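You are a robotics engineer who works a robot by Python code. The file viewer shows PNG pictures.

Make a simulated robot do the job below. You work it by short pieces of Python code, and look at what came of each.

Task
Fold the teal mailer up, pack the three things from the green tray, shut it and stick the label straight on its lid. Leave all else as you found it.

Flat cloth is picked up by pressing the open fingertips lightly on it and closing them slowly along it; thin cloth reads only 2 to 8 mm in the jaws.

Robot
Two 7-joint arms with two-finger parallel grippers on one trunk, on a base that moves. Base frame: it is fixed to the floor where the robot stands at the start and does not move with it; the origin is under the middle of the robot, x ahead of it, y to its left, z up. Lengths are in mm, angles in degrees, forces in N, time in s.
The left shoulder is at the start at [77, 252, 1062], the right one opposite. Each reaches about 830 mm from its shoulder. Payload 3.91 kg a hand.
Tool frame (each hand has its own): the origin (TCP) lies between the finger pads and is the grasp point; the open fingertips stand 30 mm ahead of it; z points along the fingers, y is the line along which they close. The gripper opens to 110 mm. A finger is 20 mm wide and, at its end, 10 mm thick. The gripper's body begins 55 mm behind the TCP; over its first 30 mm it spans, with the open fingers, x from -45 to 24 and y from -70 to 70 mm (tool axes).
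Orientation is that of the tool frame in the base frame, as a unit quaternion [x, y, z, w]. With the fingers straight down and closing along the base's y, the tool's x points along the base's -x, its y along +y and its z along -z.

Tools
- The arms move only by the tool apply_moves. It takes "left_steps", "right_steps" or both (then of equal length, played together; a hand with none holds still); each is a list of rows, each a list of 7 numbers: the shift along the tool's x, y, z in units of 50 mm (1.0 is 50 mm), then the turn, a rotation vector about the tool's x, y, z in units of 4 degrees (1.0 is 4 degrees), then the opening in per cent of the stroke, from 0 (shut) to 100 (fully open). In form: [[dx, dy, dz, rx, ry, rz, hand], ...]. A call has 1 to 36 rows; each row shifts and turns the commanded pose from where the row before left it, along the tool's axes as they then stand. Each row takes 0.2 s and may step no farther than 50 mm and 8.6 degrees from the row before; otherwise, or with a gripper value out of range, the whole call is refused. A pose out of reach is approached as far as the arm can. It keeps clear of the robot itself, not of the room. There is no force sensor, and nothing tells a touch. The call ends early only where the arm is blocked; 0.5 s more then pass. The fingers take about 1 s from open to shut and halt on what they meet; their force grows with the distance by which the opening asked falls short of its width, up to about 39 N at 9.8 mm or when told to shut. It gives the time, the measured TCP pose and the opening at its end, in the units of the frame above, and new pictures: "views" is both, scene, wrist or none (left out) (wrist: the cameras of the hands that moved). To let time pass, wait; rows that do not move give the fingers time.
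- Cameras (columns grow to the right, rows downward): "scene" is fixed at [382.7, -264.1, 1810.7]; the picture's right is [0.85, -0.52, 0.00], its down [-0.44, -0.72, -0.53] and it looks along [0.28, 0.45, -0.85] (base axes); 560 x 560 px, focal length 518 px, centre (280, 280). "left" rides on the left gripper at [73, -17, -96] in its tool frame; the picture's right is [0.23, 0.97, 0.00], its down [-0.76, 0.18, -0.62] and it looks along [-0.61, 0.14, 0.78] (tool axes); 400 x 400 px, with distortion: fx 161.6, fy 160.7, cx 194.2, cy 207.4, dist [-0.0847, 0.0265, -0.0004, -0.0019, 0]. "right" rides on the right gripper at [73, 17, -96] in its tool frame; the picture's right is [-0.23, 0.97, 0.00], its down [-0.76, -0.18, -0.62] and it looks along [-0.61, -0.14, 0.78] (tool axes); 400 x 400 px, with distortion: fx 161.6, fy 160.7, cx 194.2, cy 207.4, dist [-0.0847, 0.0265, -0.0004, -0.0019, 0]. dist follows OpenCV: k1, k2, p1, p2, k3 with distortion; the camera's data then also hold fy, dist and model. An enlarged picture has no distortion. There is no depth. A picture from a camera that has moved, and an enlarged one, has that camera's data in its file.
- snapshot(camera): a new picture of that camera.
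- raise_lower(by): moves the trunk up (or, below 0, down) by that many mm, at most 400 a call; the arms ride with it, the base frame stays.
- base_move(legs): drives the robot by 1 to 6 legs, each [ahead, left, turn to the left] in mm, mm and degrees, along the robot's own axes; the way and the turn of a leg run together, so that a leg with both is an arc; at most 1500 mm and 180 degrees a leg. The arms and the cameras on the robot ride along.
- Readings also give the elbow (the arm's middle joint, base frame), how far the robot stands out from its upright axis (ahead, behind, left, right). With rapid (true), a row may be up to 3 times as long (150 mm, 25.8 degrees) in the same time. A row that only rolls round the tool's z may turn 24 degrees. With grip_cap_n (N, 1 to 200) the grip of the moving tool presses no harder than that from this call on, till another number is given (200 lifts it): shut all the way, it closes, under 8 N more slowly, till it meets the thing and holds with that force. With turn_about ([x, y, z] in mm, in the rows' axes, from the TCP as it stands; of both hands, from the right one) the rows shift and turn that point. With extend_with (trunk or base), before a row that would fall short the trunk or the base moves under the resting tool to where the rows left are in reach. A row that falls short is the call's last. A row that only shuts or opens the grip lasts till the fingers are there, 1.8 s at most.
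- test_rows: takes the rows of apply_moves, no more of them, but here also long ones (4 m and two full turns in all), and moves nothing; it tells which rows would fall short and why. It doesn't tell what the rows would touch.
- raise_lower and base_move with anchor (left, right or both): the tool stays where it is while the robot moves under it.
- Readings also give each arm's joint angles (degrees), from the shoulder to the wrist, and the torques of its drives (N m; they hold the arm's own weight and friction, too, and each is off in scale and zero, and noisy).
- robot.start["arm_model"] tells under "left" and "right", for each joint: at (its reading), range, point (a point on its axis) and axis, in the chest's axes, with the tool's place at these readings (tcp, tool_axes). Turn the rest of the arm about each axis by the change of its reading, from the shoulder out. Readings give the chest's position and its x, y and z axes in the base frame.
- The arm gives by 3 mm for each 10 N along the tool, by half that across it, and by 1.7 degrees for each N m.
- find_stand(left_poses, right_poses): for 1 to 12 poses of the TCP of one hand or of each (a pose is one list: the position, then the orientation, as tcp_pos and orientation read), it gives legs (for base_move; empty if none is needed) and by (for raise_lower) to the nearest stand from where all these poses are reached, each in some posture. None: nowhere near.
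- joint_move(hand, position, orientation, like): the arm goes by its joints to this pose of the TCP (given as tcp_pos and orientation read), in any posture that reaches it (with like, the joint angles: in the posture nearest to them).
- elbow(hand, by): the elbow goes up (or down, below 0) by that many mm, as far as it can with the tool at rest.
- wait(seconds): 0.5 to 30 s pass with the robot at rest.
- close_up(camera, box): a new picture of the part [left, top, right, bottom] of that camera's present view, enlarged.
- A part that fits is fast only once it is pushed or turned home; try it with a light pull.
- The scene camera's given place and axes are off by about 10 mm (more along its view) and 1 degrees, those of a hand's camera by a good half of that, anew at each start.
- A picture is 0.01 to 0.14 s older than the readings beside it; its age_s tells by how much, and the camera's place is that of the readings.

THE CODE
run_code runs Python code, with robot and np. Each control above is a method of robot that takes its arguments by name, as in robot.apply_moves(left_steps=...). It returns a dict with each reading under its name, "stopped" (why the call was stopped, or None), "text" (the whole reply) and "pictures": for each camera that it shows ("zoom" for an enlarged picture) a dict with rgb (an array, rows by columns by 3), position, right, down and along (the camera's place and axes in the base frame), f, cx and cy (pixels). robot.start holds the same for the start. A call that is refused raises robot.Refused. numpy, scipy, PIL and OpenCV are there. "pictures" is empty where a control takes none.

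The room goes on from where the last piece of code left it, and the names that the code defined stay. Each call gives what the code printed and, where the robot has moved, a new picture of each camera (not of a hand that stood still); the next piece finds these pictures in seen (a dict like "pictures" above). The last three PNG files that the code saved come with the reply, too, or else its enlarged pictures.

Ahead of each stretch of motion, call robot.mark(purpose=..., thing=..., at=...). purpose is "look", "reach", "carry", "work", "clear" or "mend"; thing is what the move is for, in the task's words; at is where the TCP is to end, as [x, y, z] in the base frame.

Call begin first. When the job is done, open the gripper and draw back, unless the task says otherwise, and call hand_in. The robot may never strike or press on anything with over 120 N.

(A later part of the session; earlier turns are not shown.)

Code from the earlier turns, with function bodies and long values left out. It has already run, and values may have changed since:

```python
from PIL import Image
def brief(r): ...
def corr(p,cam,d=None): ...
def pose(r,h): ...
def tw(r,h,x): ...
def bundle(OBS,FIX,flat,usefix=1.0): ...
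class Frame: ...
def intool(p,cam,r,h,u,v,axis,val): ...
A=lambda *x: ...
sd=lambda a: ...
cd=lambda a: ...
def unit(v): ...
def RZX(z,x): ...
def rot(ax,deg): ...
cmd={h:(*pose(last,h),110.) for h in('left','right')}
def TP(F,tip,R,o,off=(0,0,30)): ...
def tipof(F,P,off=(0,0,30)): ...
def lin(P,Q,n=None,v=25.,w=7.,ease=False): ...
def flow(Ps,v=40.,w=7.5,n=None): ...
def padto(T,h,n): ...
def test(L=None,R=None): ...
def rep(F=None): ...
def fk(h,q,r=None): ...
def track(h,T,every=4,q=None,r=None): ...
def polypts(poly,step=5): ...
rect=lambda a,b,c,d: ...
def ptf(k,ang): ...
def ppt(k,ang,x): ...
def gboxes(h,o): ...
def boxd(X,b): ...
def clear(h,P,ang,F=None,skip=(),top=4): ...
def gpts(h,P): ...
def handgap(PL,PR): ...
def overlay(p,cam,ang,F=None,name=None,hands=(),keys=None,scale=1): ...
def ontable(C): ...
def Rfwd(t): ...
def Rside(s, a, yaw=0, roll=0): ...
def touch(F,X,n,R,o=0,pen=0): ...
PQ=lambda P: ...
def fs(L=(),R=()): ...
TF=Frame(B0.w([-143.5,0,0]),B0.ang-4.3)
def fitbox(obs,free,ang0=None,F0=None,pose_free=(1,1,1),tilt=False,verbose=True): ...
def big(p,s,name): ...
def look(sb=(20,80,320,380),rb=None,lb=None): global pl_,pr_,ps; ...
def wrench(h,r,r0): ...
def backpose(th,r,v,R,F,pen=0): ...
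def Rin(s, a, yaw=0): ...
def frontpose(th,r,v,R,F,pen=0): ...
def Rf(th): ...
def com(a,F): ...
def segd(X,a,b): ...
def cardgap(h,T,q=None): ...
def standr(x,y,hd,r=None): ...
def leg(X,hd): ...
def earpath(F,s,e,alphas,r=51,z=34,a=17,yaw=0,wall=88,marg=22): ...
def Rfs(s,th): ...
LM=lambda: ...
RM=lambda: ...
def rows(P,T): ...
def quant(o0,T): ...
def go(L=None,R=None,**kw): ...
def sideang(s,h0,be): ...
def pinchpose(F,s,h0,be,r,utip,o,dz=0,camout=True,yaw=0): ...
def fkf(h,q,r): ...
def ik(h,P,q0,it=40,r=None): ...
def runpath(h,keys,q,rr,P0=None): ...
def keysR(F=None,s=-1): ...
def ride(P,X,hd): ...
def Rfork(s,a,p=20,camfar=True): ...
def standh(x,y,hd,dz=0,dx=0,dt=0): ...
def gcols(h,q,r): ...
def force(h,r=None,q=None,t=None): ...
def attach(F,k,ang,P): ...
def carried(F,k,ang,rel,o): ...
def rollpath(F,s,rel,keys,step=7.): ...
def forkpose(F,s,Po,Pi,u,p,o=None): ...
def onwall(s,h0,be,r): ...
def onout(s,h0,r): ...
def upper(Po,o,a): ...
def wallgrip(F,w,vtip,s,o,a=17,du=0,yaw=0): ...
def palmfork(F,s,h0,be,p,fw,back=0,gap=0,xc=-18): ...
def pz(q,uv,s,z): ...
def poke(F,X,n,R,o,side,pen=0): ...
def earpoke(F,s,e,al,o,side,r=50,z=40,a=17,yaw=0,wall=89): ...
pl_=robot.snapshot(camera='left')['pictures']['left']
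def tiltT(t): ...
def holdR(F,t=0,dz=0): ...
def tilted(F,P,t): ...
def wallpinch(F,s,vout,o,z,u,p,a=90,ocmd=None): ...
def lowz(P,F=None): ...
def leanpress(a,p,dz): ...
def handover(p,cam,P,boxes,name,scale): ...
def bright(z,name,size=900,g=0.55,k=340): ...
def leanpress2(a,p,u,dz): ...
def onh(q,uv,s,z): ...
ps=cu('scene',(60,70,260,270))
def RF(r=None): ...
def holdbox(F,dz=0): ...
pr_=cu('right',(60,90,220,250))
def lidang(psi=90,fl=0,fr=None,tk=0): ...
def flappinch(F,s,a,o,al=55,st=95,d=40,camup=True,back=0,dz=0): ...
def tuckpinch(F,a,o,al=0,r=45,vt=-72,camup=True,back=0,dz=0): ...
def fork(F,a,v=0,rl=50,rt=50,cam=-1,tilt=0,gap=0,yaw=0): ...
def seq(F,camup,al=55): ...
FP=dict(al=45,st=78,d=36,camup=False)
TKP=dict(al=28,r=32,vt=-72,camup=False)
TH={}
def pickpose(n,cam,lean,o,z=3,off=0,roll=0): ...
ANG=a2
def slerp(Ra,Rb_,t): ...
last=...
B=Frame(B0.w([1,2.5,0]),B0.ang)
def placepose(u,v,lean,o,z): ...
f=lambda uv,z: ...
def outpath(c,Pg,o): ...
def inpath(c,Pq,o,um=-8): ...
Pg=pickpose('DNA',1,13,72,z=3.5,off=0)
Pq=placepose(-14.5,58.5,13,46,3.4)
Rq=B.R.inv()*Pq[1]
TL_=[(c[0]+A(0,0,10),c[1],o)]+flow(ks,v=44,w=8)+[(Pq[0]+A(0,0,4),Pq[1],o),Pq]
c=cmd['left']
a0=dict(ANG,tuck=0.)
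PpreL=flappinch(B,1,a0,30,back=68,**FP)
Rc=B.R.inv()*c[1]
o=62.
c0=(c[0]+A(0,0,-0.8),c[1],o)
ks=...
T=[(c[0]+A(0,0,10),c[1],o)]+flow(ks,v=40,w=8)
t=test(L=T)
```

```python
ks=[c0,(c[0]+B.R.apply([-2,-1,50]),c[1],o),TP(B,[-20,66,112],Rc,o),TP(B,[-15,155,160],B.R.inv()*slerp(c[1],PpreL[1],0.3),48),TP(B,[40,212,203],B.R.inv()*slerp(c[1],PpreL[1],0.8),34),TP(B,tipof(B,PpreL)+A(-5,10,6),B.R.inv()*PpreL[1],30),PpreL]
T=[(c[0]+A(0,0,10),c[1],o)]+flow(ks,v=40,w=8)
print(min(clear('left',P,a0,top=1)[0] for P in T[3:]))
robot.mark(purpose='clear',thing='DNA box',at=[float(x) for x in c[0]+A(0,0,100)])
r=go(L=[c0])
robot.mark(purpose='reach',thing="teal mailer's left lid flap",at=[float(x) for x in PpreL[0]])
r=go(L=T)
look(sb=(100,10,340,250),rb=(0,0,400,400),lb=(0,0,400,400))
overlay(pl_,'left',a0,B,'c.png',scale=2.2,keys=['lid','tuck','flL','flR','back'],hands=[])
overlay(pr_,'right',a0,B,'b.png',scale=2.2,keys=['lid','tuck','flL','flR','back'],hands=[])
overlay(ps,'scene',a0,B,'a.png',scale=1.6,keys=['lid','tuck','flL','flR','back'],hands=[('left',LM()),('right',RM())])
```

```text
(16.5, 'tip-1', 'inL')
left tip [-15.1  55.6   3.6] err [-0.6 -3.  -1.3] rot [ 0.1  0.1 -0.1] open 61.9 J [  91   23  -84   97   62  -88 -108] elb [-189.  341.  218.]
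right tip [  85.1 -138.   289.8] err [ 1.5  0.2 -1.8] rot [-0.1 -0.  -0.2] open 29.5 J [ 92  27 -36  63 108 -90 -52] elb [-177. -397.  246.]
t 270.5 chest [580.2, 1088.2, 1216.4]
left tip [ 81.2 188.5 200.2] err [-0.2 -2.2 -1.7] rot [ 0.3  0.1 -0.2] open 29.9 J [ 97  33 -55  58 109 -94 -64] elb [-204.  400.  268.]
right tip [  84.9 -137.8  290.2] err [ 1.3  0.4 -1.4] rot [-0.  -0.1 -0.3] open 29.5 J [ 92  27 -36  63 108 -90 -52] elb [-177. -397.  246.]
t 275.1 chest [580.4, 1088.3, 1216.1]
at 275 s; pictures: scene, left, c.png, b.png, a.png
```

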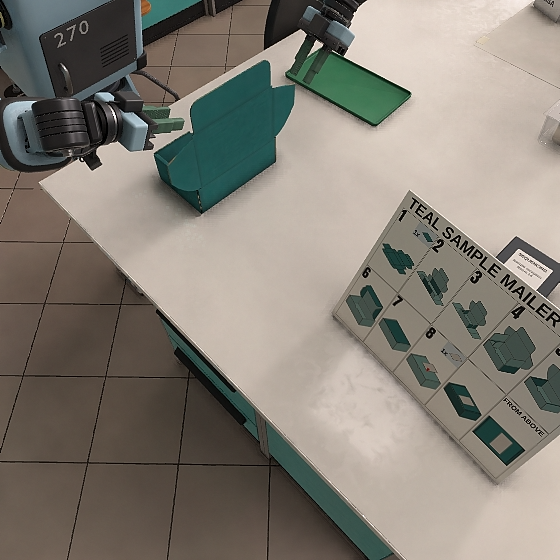

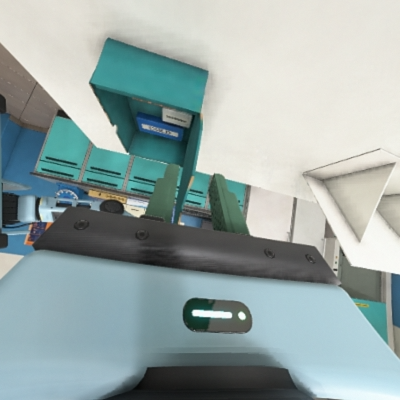

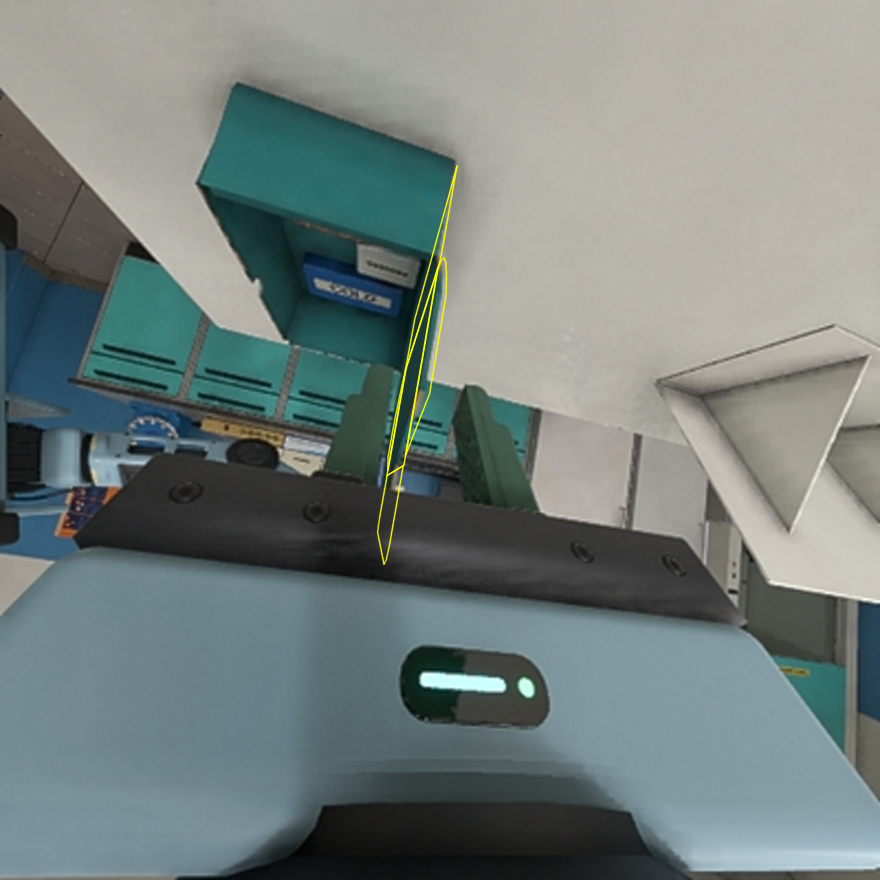

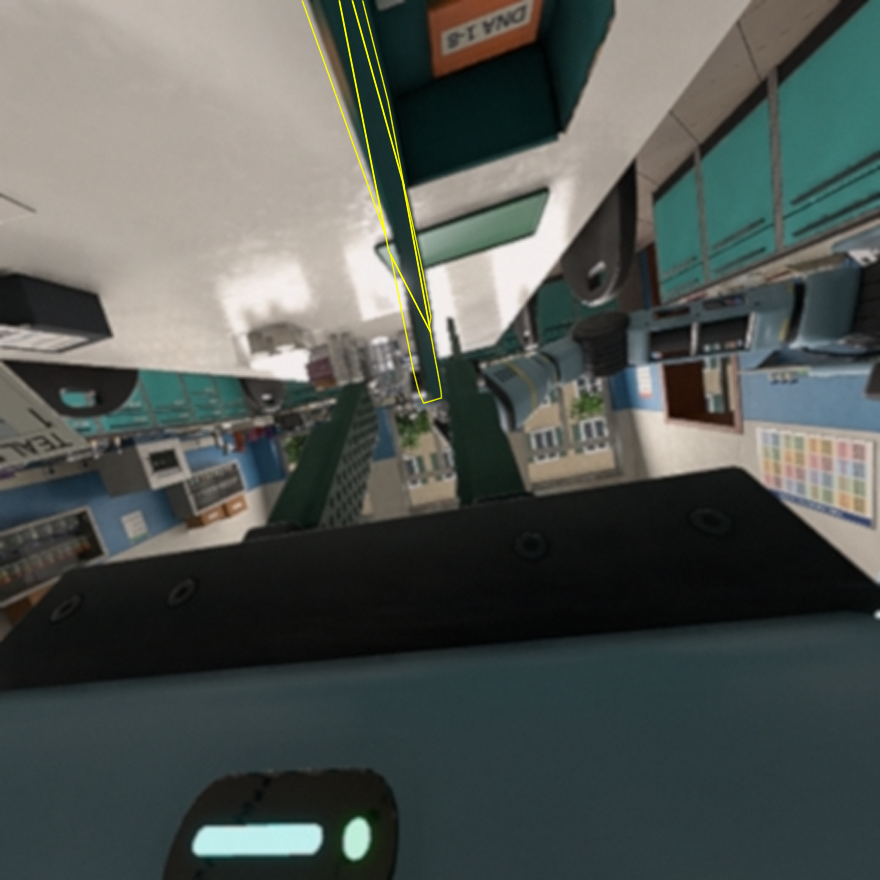

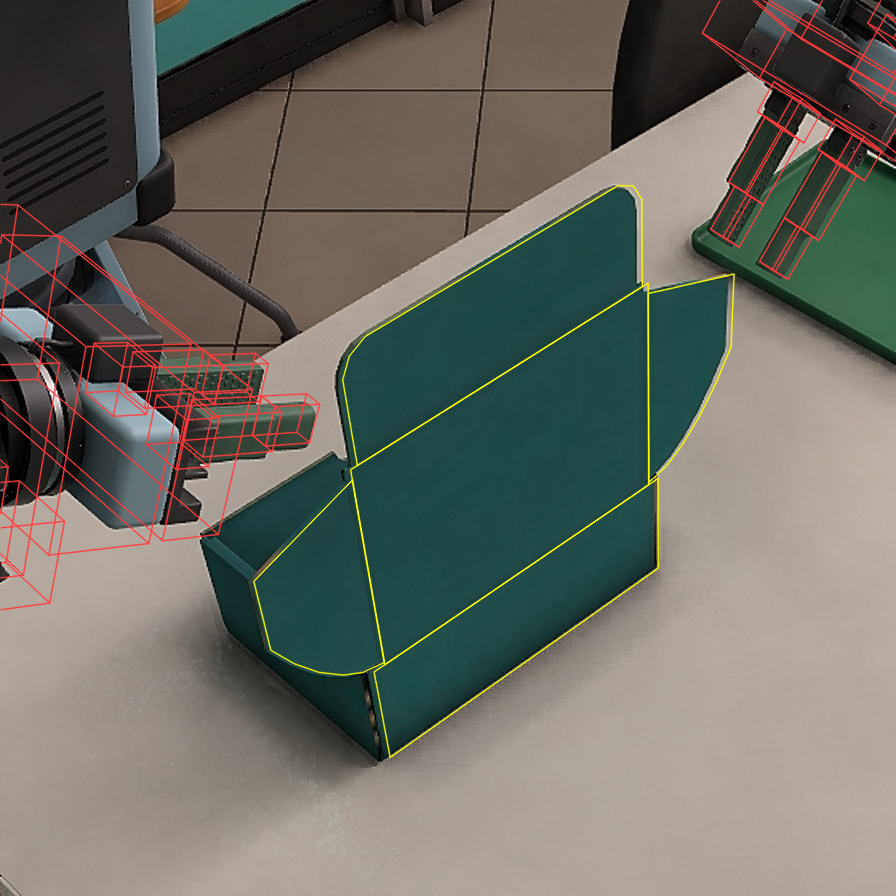

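```python
ANG=dict(ANG,lid=ANG['lid']+0.6,tuck=0.);a0=dict(ANG);PSI0=180-ANG['back']-ANG['lid'];print(PSI0)
PL=flappinch(B,1,a0,26,**FP);PR=tuckpinch(B,a0,26,**TKP)
PL=(PL[0]+B.R.apply([0,1.5,1.2]),PL[1],26.);PR=(PR[0]+B.R.apply([-1.,0,1.2]),PR[1],26.)
TL_=flow([cmd['left'],PL],n=6);TR_=flow([cmd['right'],PR],n=6)
print(test(L=TL_,R=TR_))
robot.mark(purpose='reach',thing="teal mailer's left lid flap and tuck",at=[float(x) for x in PR[0]])
r=go(L=TL_+[(PL[0],PL[1],0.)]*3,R=TR_+[(PR[0],PR[1],0.)]*3)
print(force('left'),force('right'))
look(sb=(100,10,340,250),rb=(100,50,300,250),lb=(100,50,300,250))
```

```text
91.0758032037858
every row is in reach
left tip [ 79.7 141.9 153.9] err [ 0.3 -2.2 -1.2] rot [ 0.2 -0.3 -0.3] open 2.5 J [ 92  31 -56  63 106 -86 -62] elb [-205.  389.  241.]
right tip [ 81.1 -71.4 257.5] err [ 0.9  0.6 -0. ] rot [-0.2  0.2 -0.1] open 2.2 J [ 88  22 -38  68 103 -84 -49] elb [-172. -374.  225.]
t 278.3 chest [580.3, 1087.9, 1216.1]
(array([ 0.9, -0.5, -4. ]), array([ 3.62,  0.19, -0.68,  1.09, -0.35,  0.03,  0.22])) (array([ 0.5,  2.5, -1.4]), array([ 0.6 ,  1.28,  0.8 ,  0.07,  0.25,  0.21, -0.05]))
at 278 s; pictures: scene, right, left, a.png, b.png, c.png
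```

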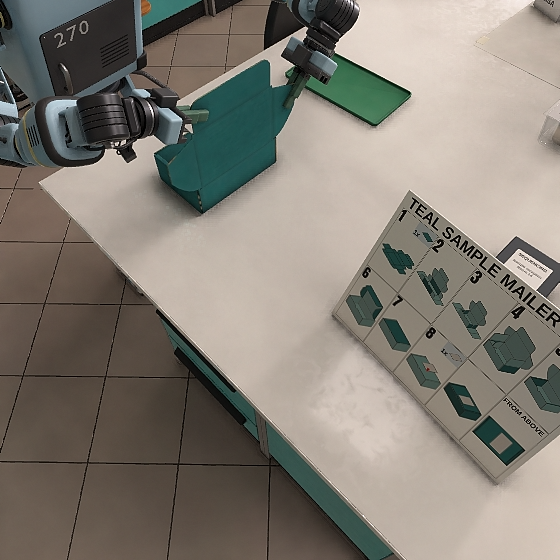

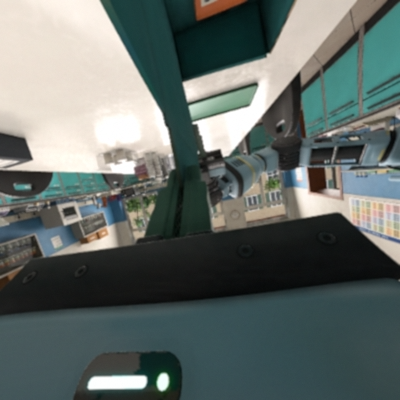

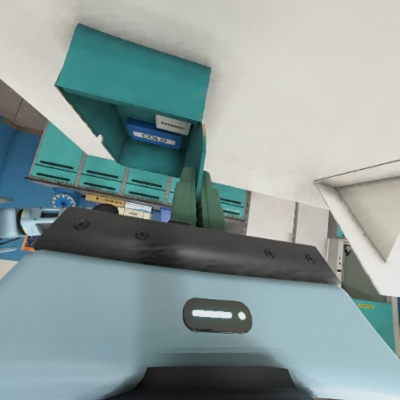

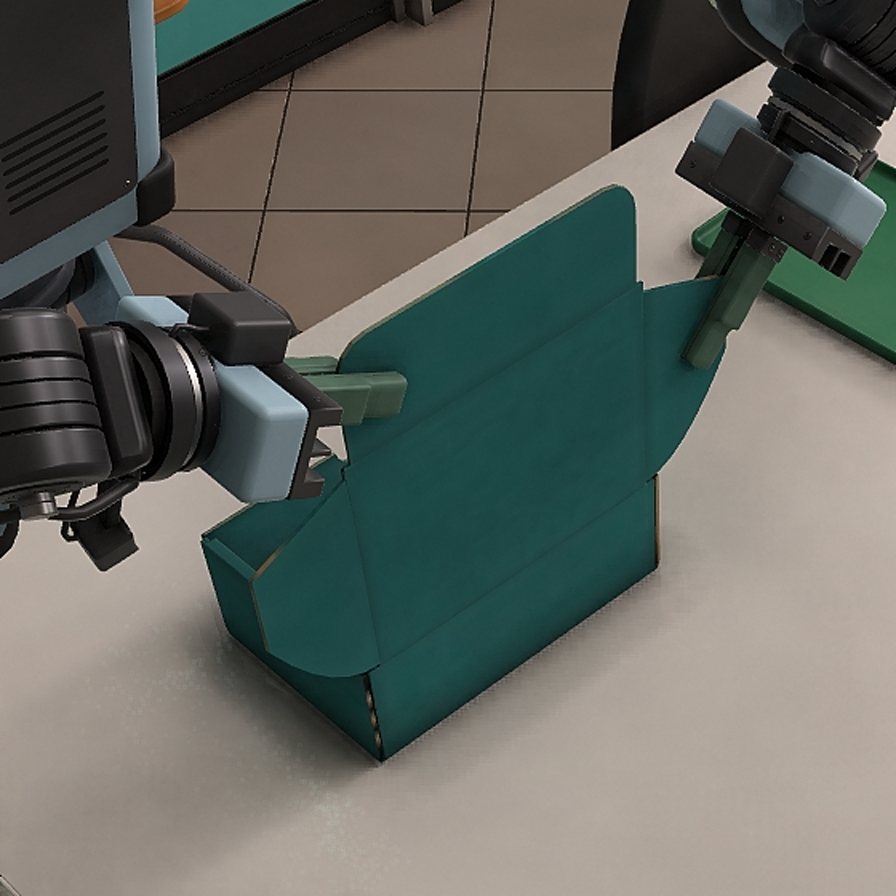

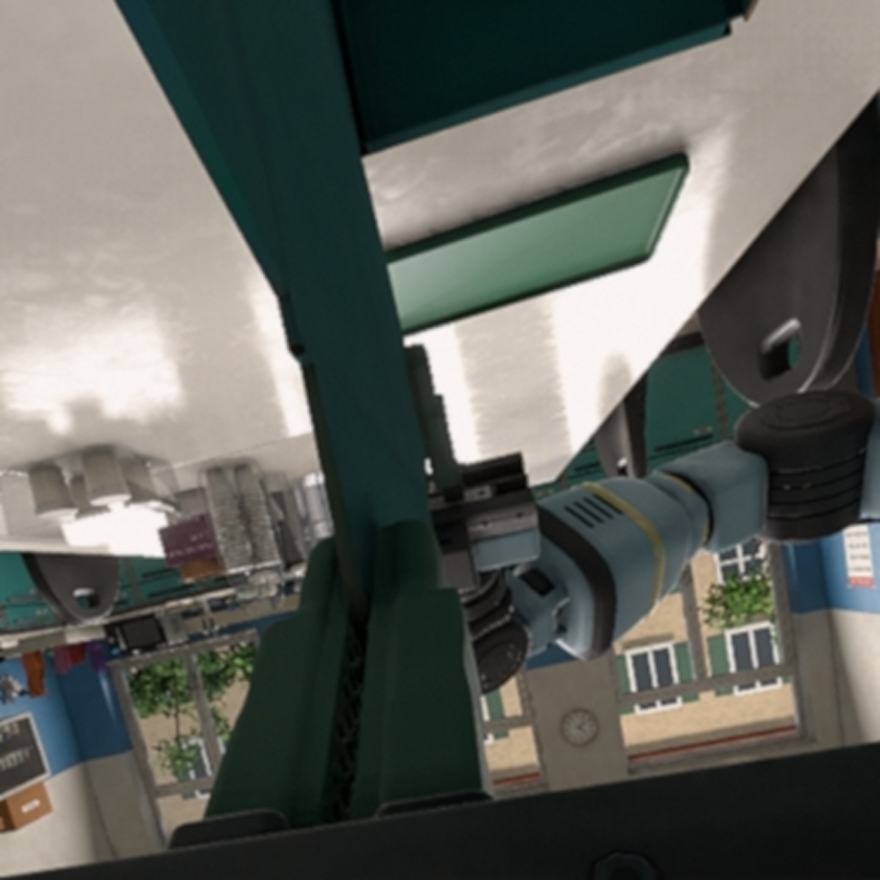

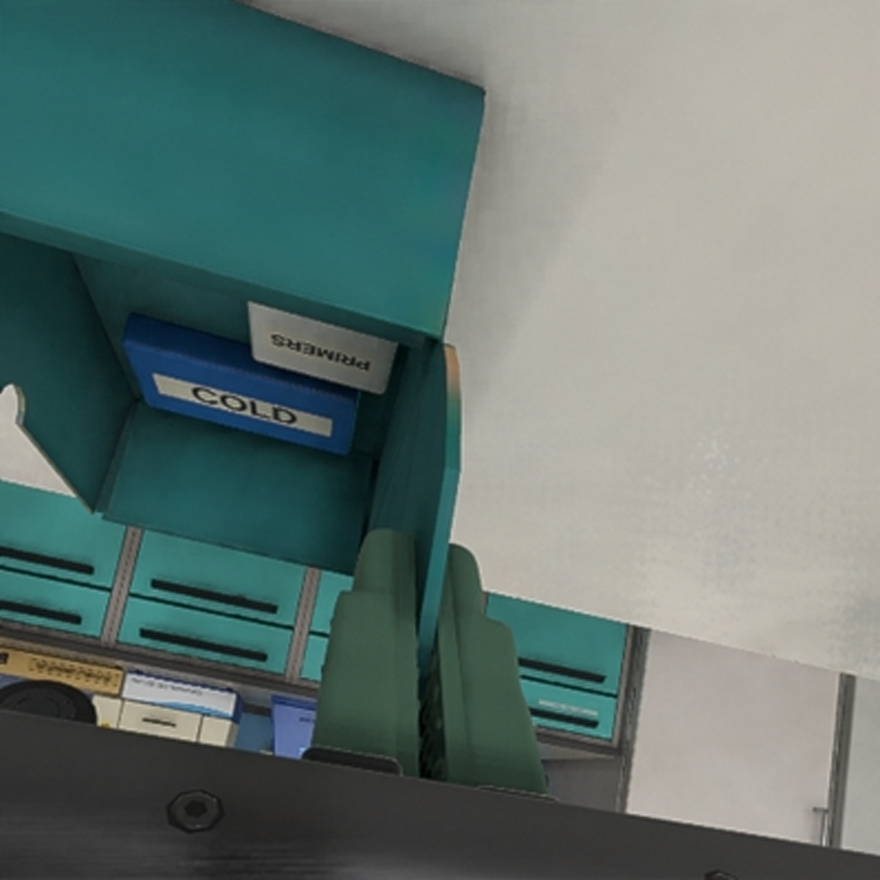

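```python
relT=attach(B,'tuck',a0,cmd['right'])
def ease(a,b,n): s=np.arange(1,n+1)/n;return a+(b-a)*(0.6*s+0.4*(3*s**2-2*s**3))
TR_=[carried(B,'tuck',dict(a0,tuck=t),relT,0) for t in ease(0,111,18)]
t=test(R=TR_);print(t);track('right',TR_,every=6)
if 'every row' in t:
    robot.mark(purpose='work',thing="teal mailer's tuck",at=[float(x) for x in TR_[-1][0]])
    r=go(R=TR_)
    print(force('left'),force('right'))
    look(sb=(100,10,340,250),rb=(0,0,400,400),lb=(0,0,400,400))
    overlay(ps,'scene',dict(a0,tuck=111),B,'a.png',scale=1.6,keys=['lid','tuck','flL','flR','back'])
```

```text
every row is in reach
r 0 [ 87.  23. -37.  72. 102. -82. -51.] err 0.0 elbow [-176. -380.  217.] wrist [  72. -266.  361.]
r 6 [ 74.  30. -34.  96.  90. -63. -70.] err 0.0 elbow [-217. -422.  163.] wrist [  -7. -266.  329.]
r 12 [  57.   32.  -30.  107.   84.  -39. -111.] err 0.0 elbow [-273. -432.   97.] wrist [ -55. -266.  240.]
r 17 [  47.   23.  -22.  102.  100.  -38. -161.] err 0.0 elbow [-300. -389.   49.] wrist [ -47. -266.  177.]
left tip [ 80.2 141.3 151.7] err [ 0.9 -2.7 -3.5] rot [ 0.1 -0.4 -0.6] open 2.6 J [ 91  31 -56  63 106 -86 -63] elb [-204.  389.  242.]
right tip [ 49.3 -71.8 216.1] err [-0.5  0.3  3.9] rot [-0.1 -0.1 -0.2] open 2.2 J [  48   25  -24  102  101  -36 -161] elb [-297. -393.   56.]
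t 282.3 chest [579.6, 1088.6, 1216.9]
(array([-0.7, -2.4, -4. ]), array([ 3.84,  1.22, -0.31, -0.23, -0.45, -0.14,  0.43])) (array([1.8, 3.3, 4. ]), array([-2.27,  1.91, -0.65, -1.16, -0.59,  0.05,  0.  ]))
at 282 s; pictures: scene, right, b.png, c.png, a.png
```

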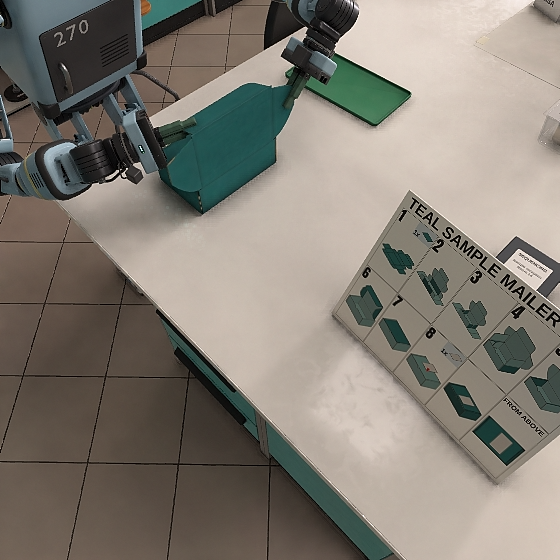

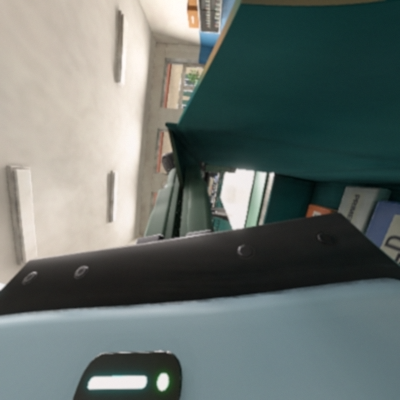

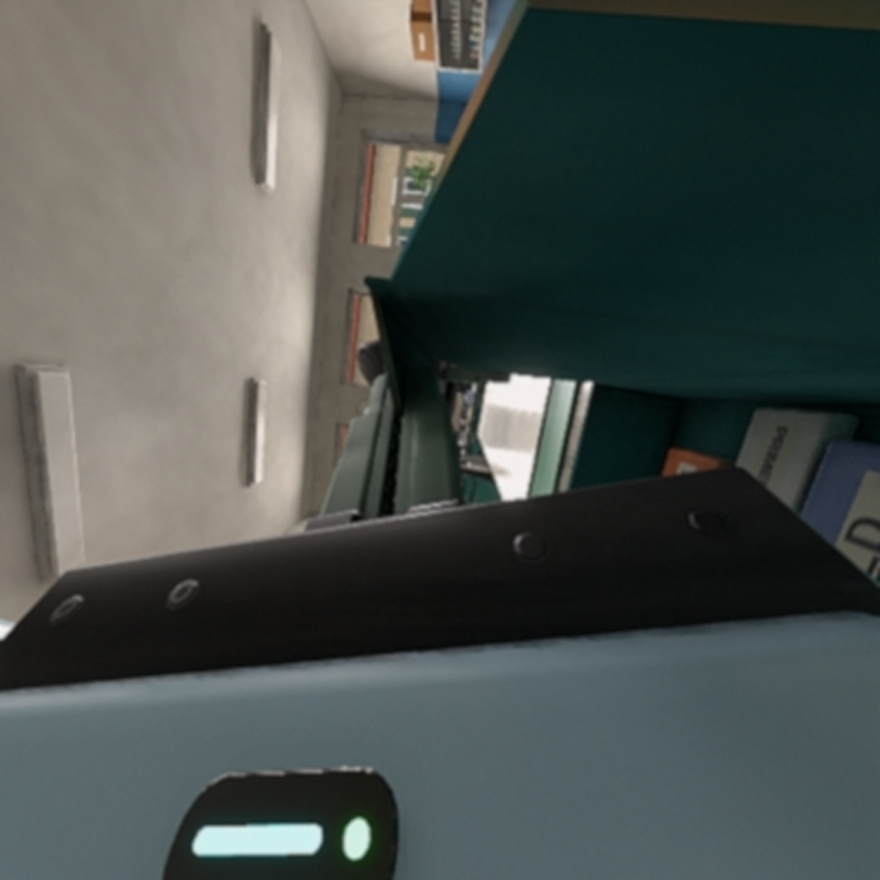

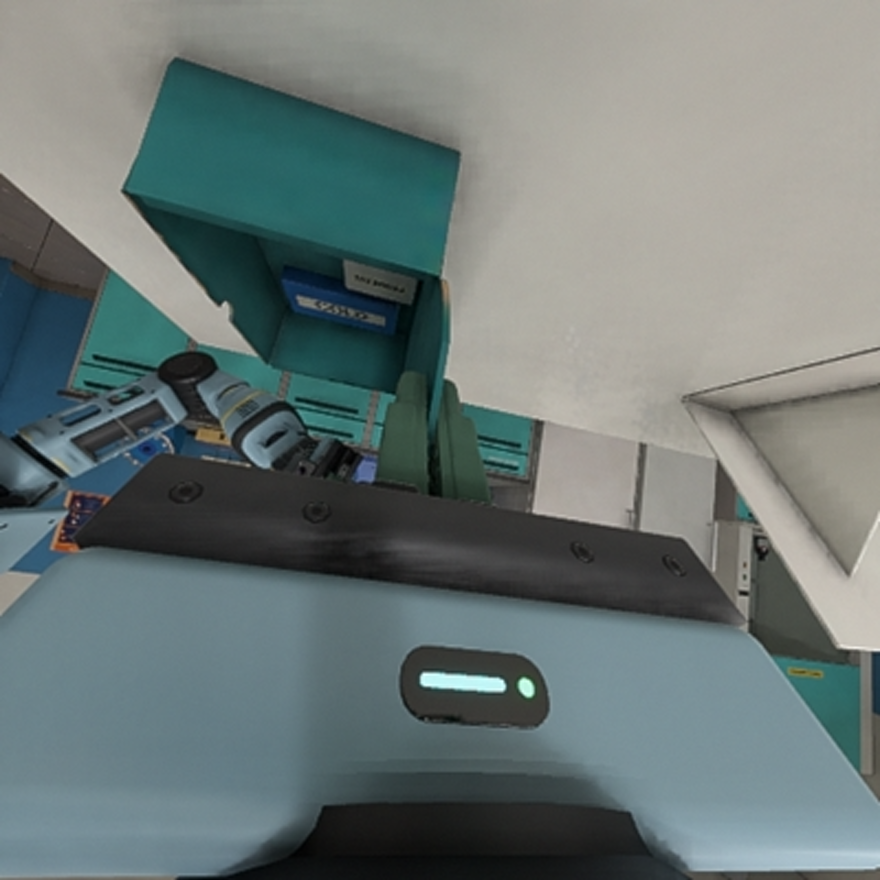

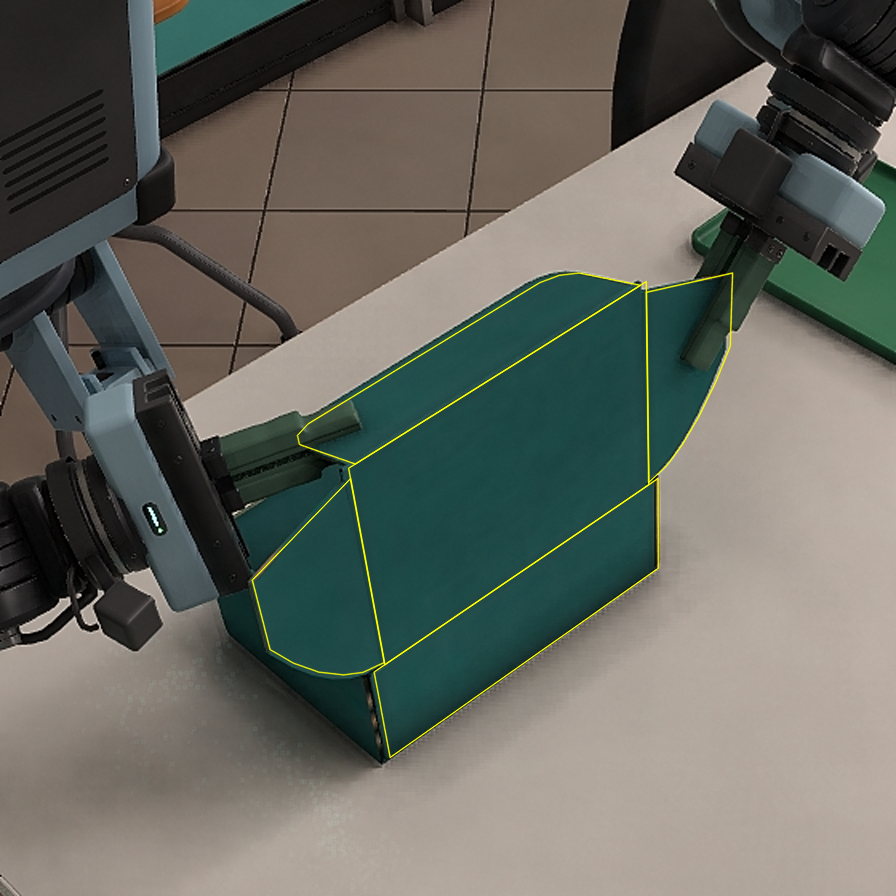

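```python
a55=dict(a0,tuck=56.)
back=[carried(B,'tuck',dict(a0,tuck=t),relT,0) for t in np.linspace(111,62,8)[1:]]
back[-1]=(back[-1][0],back[-1][1],22.)
P1=back[-1];zt=P1[1].apply([0,0,1])
PpreR=flappinch(B,-1,a55,30,back=66,**FP);print(tipof(B,PpreR),tipof(B,P1))
k2=(P1[0]-zt*48,P1[1],24.)
k3=TP(B,[52,-178,238],B.R.inv()*slerp(P1[1],PpreR[1],0.55),28)
k4=TP(B,tipof(B,PpreR)+A(-4,-6,8),B.R.inv()*slerp(P1[1],PpreR[1],0.95),30)
T2=flow([P1,k2,k3,k4,PpreR],v=30,w=8)
for P in T2: print(tipof(B,P).round(0),clear('right',P,a55,top=2))
TR_=back+[P1]+T2;print(len(TR_),test(R=TR_))
PR=flappinch(B,-1,a55,0,**FP)
aa=[dict(a55,flL=f,flR=f) for f in np.linspace(0,97,8)]+[dict(a55,flL=97,flR=97,lid=l) for l in np.linspace(5,45,5)]
q_=track('left',[flappinch(B,1,a,0,**FP) for a in aa],every=2)
q_=track('right',[flappinch(B,-1,a,0,**FP) for a in aa],every=2,q=A([88,30,-45,66,103,-88,-57]))
```

```text
[  80.19 -189.17  200.63] [ 51.14 -72.   239.68]
[ 41. -91. 246.] [(2.7, 'tip-1', 'tuck'), (12.3, 'fing-1', 'tuck')]
[  33. -110.  250.] [(7.1, 'tip-1', 'tuck'), (18.1, 'tip+1', 'tuck')]
[  30. -125.  249.] [(19.0, 'tip-1', 'tuck'), (28.0, 'tip+1', 'tuck')]
[  31. -140.  247.] [(31.5, 'tip-1', 'tuck'), (38.9, 'tip+1', 'tuck')]
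[  36. -154.  244.] [(45.1, 'tip-1', 'tuck'), (50.1, 'tip+1', 'tuck')]
[  43. -167.  242.] [(48.8, 'tip-1', 'flR'), (51.5, 'tip+1', 'flR')]
[  50. -176.  239.] [(45.2, 'tip-1', 'flR'), (48.4, 'tip+1', 'flR')]
[  56. -182.  235.] [(41.0, 'tip-1', 'flR'), (45.1, 'tip+1', 'flR')]
[  63. -187.  229.] [(35.0, 'tip-1', 'flR'), (40.4, 'tip+1', 'flR')]
[  69. -191.  221.] [(30.2, 'tip-1', 'flR'), (35.8, 'tip+1', 'flR')]
[  75. -194.  212.] [(26.7, 'tip-1', 'flR'), (31.1, 'tip+1', 'flR')]
[  80. -189.  201.] [(19.3, 'tip+1', 'flR'), (19.3, 'tip-1', 'flR')]
20 every row is in reach
l 0 [ 91.  32. -55.  63. 106. -86. -62.] err 0.0 elbow [-204.  389.  240.] wrist [ 82. 298. 309.]
l 2 [ 86.  44. -58.  93.  92. -66. -22.] err 0.0 elbow [-249.  448.  228.] wrist [ -7. 276. 311.]
l 4 [ 87.  46. -63. 110.  63. -65.  26.] err 0.0 elbow [-254.  454.  233.] wrist [-76. 215. 312.]
l 6 [ 89.  35. -67. 115.  41. -87.  62.] err 0.0 elbow [-217.  405.  228.] wrist [-108.  129.  313.]
l 8 [ 93.  30. -75. 116.  32. -97.  80.] err 0.0 elbow [-199.  377.  236.] wrist [-127.   83.  297.]
l 10 [ 87.  33. -87. 125.   2. -97.  92.] err 0.0 elbow [-216.  391.  205.] wrist [-190.   83.  214.]
l 12 [ 79.  32. -98. 122. -31. -97. 101.] err 0.0 elbow [-235.  388.  161.] wrist [-221.   83.  114.]
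r 0 [ 87.  30. -48.  69.  99. -87. -56.] err 0.0 elbow [-189. -413.  218.] wrist [  82. -298.  310.]
r 2 [ 81.  40. -50.  96.  83. -70. -15.] err 0.0 elbow [-226. -464.  202.] wrist [  -7. -276.  311.]
r 4 [ 81.  39. -55. 112.  55. -74.  29.] err 0.0 elbow [-225. -460.  199.] wrist [ -75. -215.  313.]
r 6 [ 84.  29. -61. 114.  35. -95.  61.] err 0.0 elbow [-192. -403.  198.] wrist [-108. -129.  313.]
r 8 [  89.   24.  -71.  114.   28. -103.   80.] err 0.0 elbow [-175. -377.  217.] wrist [-127.  -83.  297.]
r 10 [  86.   27.  -86.  123.    2. -102.   92.] err 0.0 elbow [-188. -391.  196.] wrist [-190.  -83.  214.]
r 12 [  78.   26.  -97.  119.  -31. -102.   99.] err 0.0 elbow [-209. -389.  150.] wrist [-221.  -83.  114.]
at 282 s; pictures: scene
```

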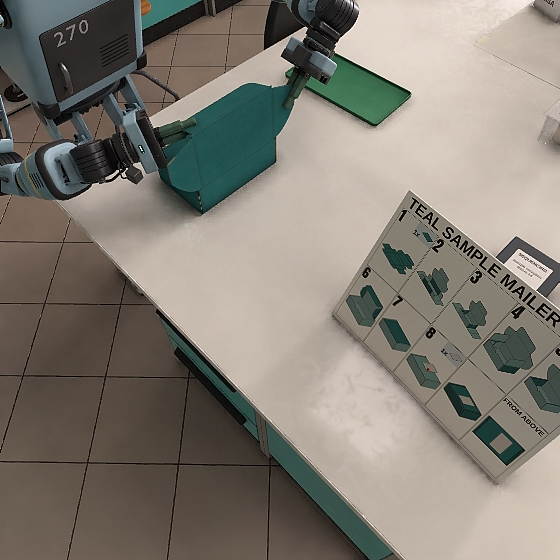

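```python
robot.mark(purpose='clear',thing="teal mailer's tuck",at=[float(x) for x in k2[0]])
r=go(R=back+[P1]+T2[:2])
robot.mark(purpose='reach',thing="teal mailer's right lid flap",at=[float(x) for x in PR[0]])
r=go(R=T2[2:])
print(force('left'),force('right'))
look(sb=(100,10,340,250),rb=(0,0,400,400),lb=(0,0,400,400))
overlay(pr_,'right',a55,B,'b.png',scale=2.2,keys=['lid','tuck','flL','flR','back'],hands=[])
overlay(ps,'scene',a55,B,'a.png',scale=1.6,keys=['lid','tuck','flL','flR','back'])
```

```text
left tip [ 80.3 144.1 153.7] err [ 1.   0.1 -1.4] rot [ 0.1 -0.1 -0.1] open 2.5 J [ 92  31 -56  63 106 -87 -63] elb [-204.  389.  242.]
right tip [  33.7 -111.4  249.9] err [ 1.  -1.3 -0.3] rot [-0.2 -0.1  0.1] open 24.2 J [ 65  40 -30 108  90 -51 -87] elb [-264. -470.  144.]
t 284.7 chest [579.7, 1088.2, 1216.7]
left tip [ 80.3 143.8 153.7] err [ 1.1 -0.3 -1.4] rot [ 0.2  0.1 -0.3] open 2.5 J [ 92  31 -56  63 106 -87 -63] elb [-204.  387.  238.]
right tip [  79.7 -189.6  203.2] err [-0.4 -0.4  2.6] rot [-0.  -0.   0.1] open 30.0 J [ 91  32 -44  66 101 -94 -57] elb [-191. -425.  239.]
t 287.1 chest [579.7, 1088.1, 1216.7]
(array([ 1.5, -0.1, -4.7]), array([ 3.86, -0.09, -0.48,  1.45,  0.02,  0.09,  0.18])) (array([0.2, 1.8, 0.4]), array([-0.43,  1.25, -0.08,  0.12, -0.25,  0.21,  0.03]))
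at 287 s; pictures: scene, right, c.png, b.png, a.png
```

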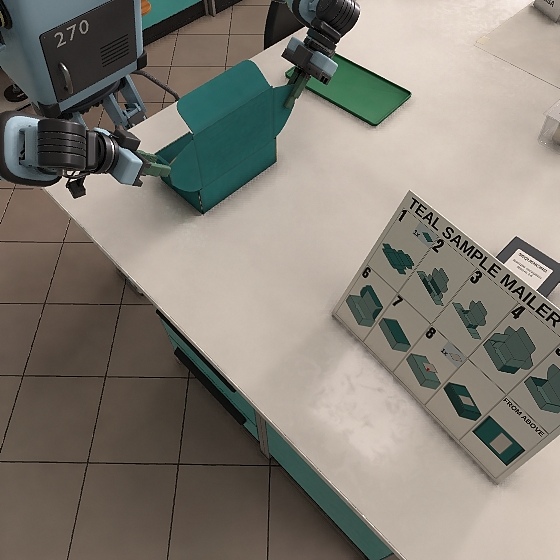

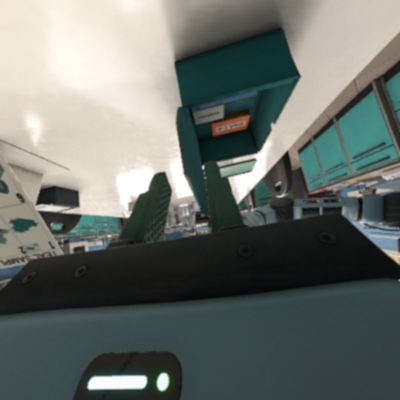

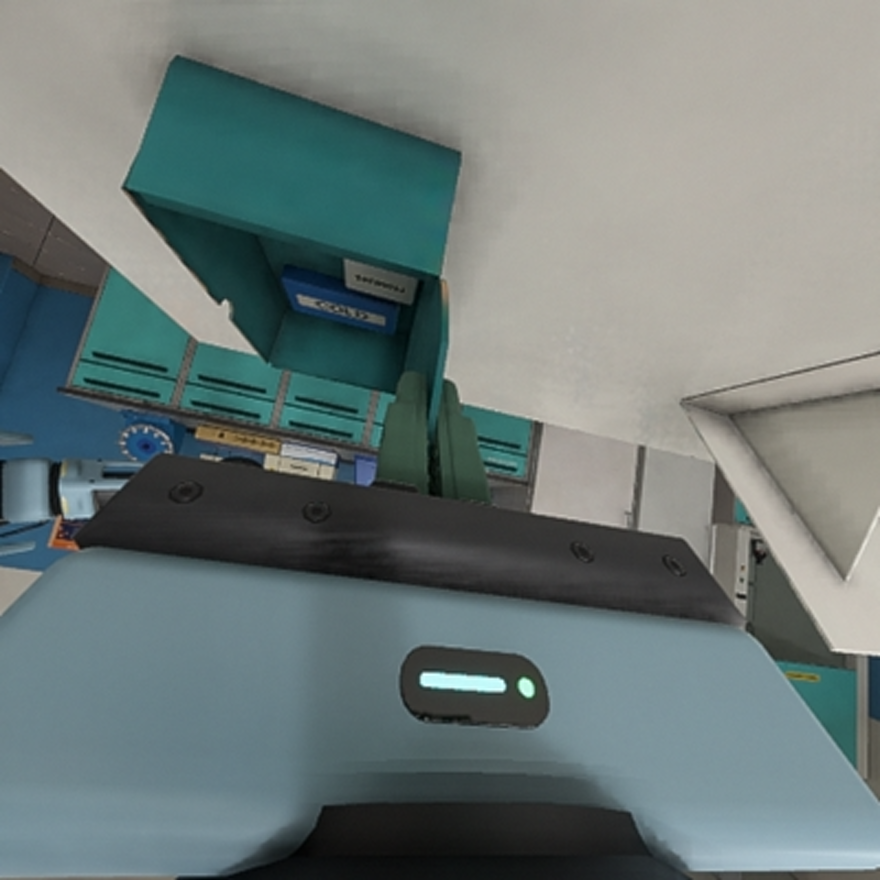

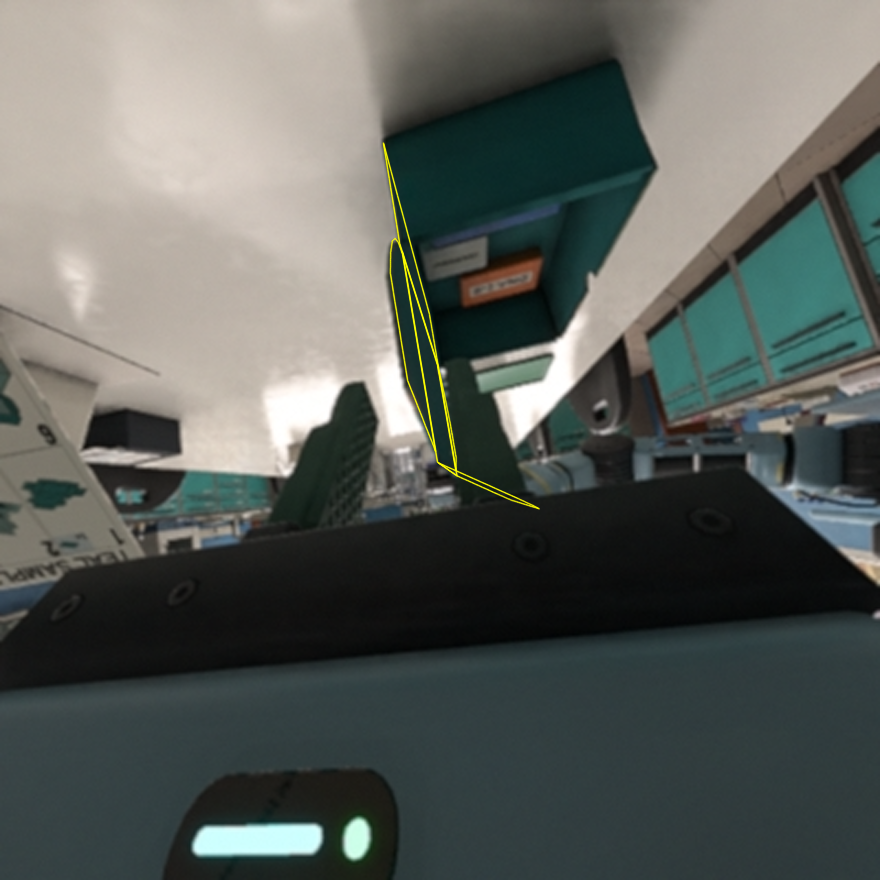

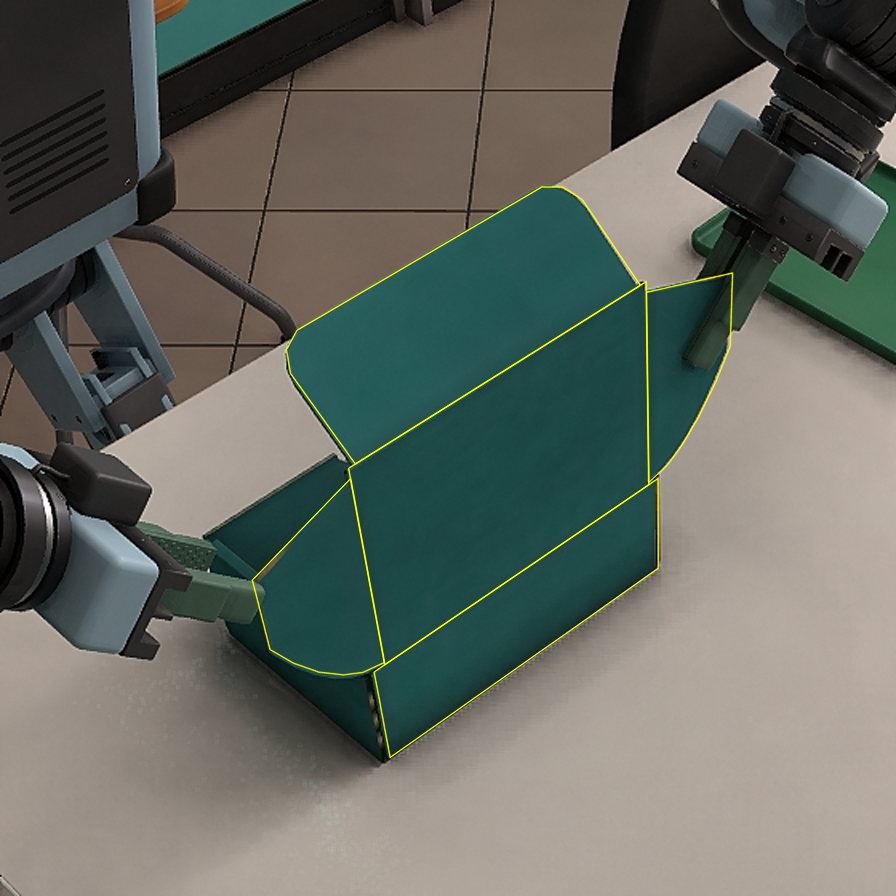

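```python
a55=dict(a0,tuck=54.)
PR=flappinch(B,-1,a55,26,**FP);PR=(PR[0]+B.R.apply([0.8,0,-0.8]),PR[1],26.)
r=go(R=flow([cmd['right'],PR],n=6)+[(PR[0],PR[1],0.)]*3)
print(force('left'),force('right'))
relL=attach(B,'flL',a55,cmd['left']);relR=attach(B,'flR',a55,cmd['right'])
aa=[dict(a55,flL=f,flR=f) for f in ease(0,96,16)]
TL_=[carried(B,'flL',a,relL,0) for a in aa];TR_=[carried(B,'flR',a,relR,0) for a in aa]
bb=[dict(a55,flL=96,flR=96,lid=l) for l in ease(a55['lid'],45,10)]
TL2=[carried(B,'flL',a,relL,0) for a in bb];TR2=[carried(B,'flR',a,relR,0) for a in bb]
print(test(L=TL_+TL2,R=TR_+TR2))
for a,P,Q in list(zip(aa+bb,TL_+TL2,TR_+TR2))[11::2]: print(round(a['flL']),round(a['lid']),clear('left',(P[0],P[1],3),a,skip=[('tip','flL'),('fing','flL'),('car','flL')],top=2),clear('right',(Q[0],Q[1],3),a,skip=[('tip','flR'),('fing','flR'),('car','flR')],top=2),handgap(P,Q))
look(sb=(100,10,340,250))
```

```text
left tip [ 80.2 143.9 153.5] err [ 1.  -0.2 -1.6] rot [ 0.2  0.1 -0.3] open 2.5 J [ 91  31 -56  62 106 -86 -63] elb [-204.  389.  239.]
right tip [  80.2 -144.5  153.8] err [ 0.1 -2.   0.6] rot [-0.  -0.   0.1] open 2.3 J [ 86  29 -47  68  98 -88 -56] elb [-191. -410.  219.]
t 289.5 chest [580.8, 1088.9, 1219.7]
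(array([ 1.7,  0.1, -5.2]), array([ 4.15, -0.29, -0.27,  1.56,  0.07,  0.05,  0.19])) (array([-1.5,  0.3,  0. ]), array([ 0.4 ,  0.33, -0.09, -0.38, -0.19,  0.22, -0.02]))
every row is in reach
76 0 [(21.7, 'body', 'tuck'), (26.5, 'body2', 'tuck')] [(22.1, 'body', 'tuck'), (24.2, 'body2', 'tuck')] (110.5, 'body')
87 0 [(18.6, 'body', 'tuck'), (21.4, 'body2', 'tuck')] [(19.0, 'body', 'tuck'), (19.0, 'body2', 'tuck')] (80.5, 'body')
96 0 [(12.4, 'body', 'tuck'), (15.5, 'body2', 'tuck')] [(12.8, 'body', 'tuck'), (13.1, 'body2', 'tuck')] (46.4, 'body')
96 8 [(12.4, 'body', 'tuck'), (15.5, 'body2', 'tuck')] [(12.8, 'body', 'tuck'), (13.1, 'body2', 'tuck')] (46.4, 'body')
96 17 [(12.4, 'body', 'tuck'), (15.5, 'body2', 'tuck')] [(12.8, 'body', 'tuck'), (13.1, 'body2', 'tuck')] (46.4, 'body')
96 28 [(12.4, 'body', 'tuck'), (15.5, 'body2', 'tuck')] [(12.8, 'body', 'tuck'), (13.1, 'body2', 'tuck')] (46.4, 'body')
96 38 [(12.4, 'body', 'tuck'), (15.5, 'body2', 'tuck')] [(12.8, 'body', 'tuck'), (13.1, 'body2', 'tuck')] (46.4, 'body')
96 45 [(12.4, 'body', 'tuck'), (13.7, 'body', 'front')] [(11.7, 'body', 'front'), (12.1, 'body', 'outR')] (46.4, 'body')
at 290 s; pictures: scene, right, a.png
```

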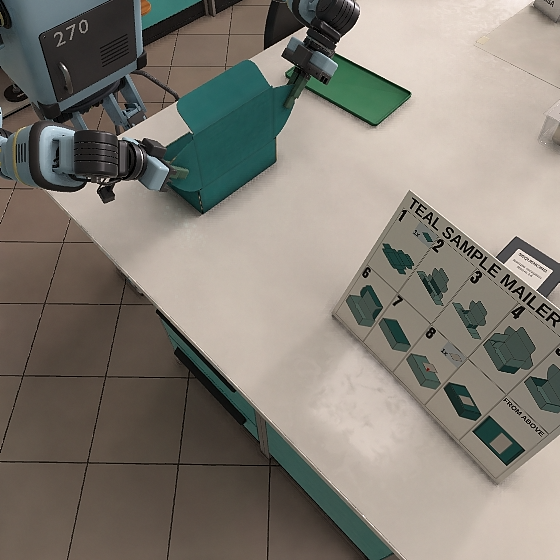

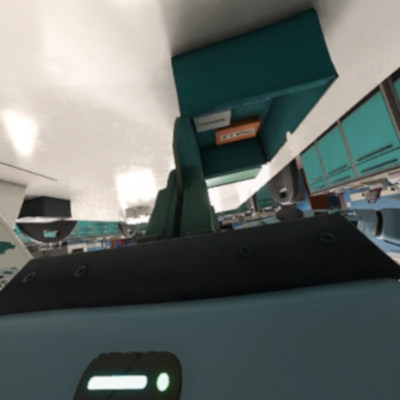

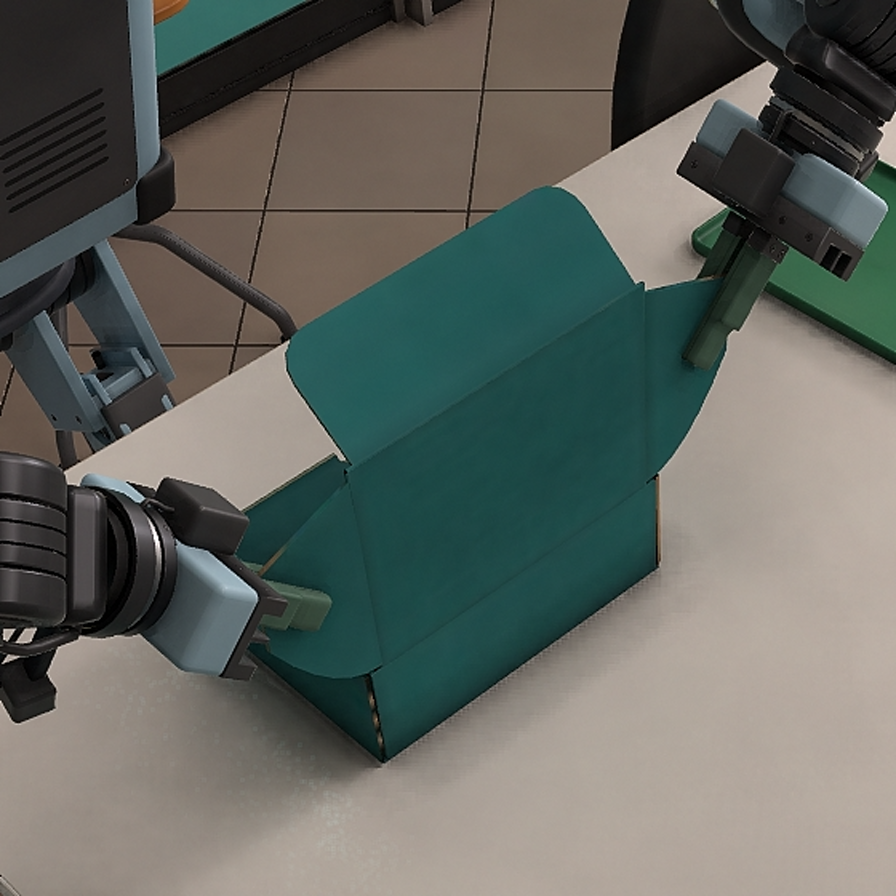

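```python
robot.mark(purpose='work',thing="teal mailer's lid flaps",at=[float(x) for x in TR_[-1][0]])
r=go(L=TL_,R=TR_)
print(force('left'),force('right'))
a96=aa[-1]
look(sb=(100,10,340,250),rb=(0,0,400,400),lb=(0,0,400,400))
overlay(ps,'scene',a96,B,'a.png',scale=1.6,keys=['lid','tuck','flL','flR','back'])
bright(pr_,'b.png',880);bright(pl_,'c.png',880)
```

```text
left tip [ 42.2 100.3 153.6] err [ 0.1 -2.3 -2.3] rot [ 0.  -0.   0.3] open 2.5 J [ 90  28 -68 112  35 -99  74] elb [-197.  367.  222.]
right tip [  44.2 -105.9  155.5] err [ 0.8 -2.3  1.5] rot [ 0.  -0.2 -0.1] open 2.3 J [  83   21  -61  110   27 -106   70] elb [-181. -360.  189.]
t 293.1 chest [580.8, 1089.7, 1218.0]
(array([ 4.6, -0.7, -5.9]), array([ 3.6 , -0.07, -0.28,  1.9 , -0.59,  0.26,  0.11])) (array([ 0.3,  0.7, -0.6]), array([ 0.3 ,  0.7 , -0.29,  0.48, -0.46,  0.41, -0.07]))
at 293 s; pictures: scene, right, left, a.png, b.png, c.png
```

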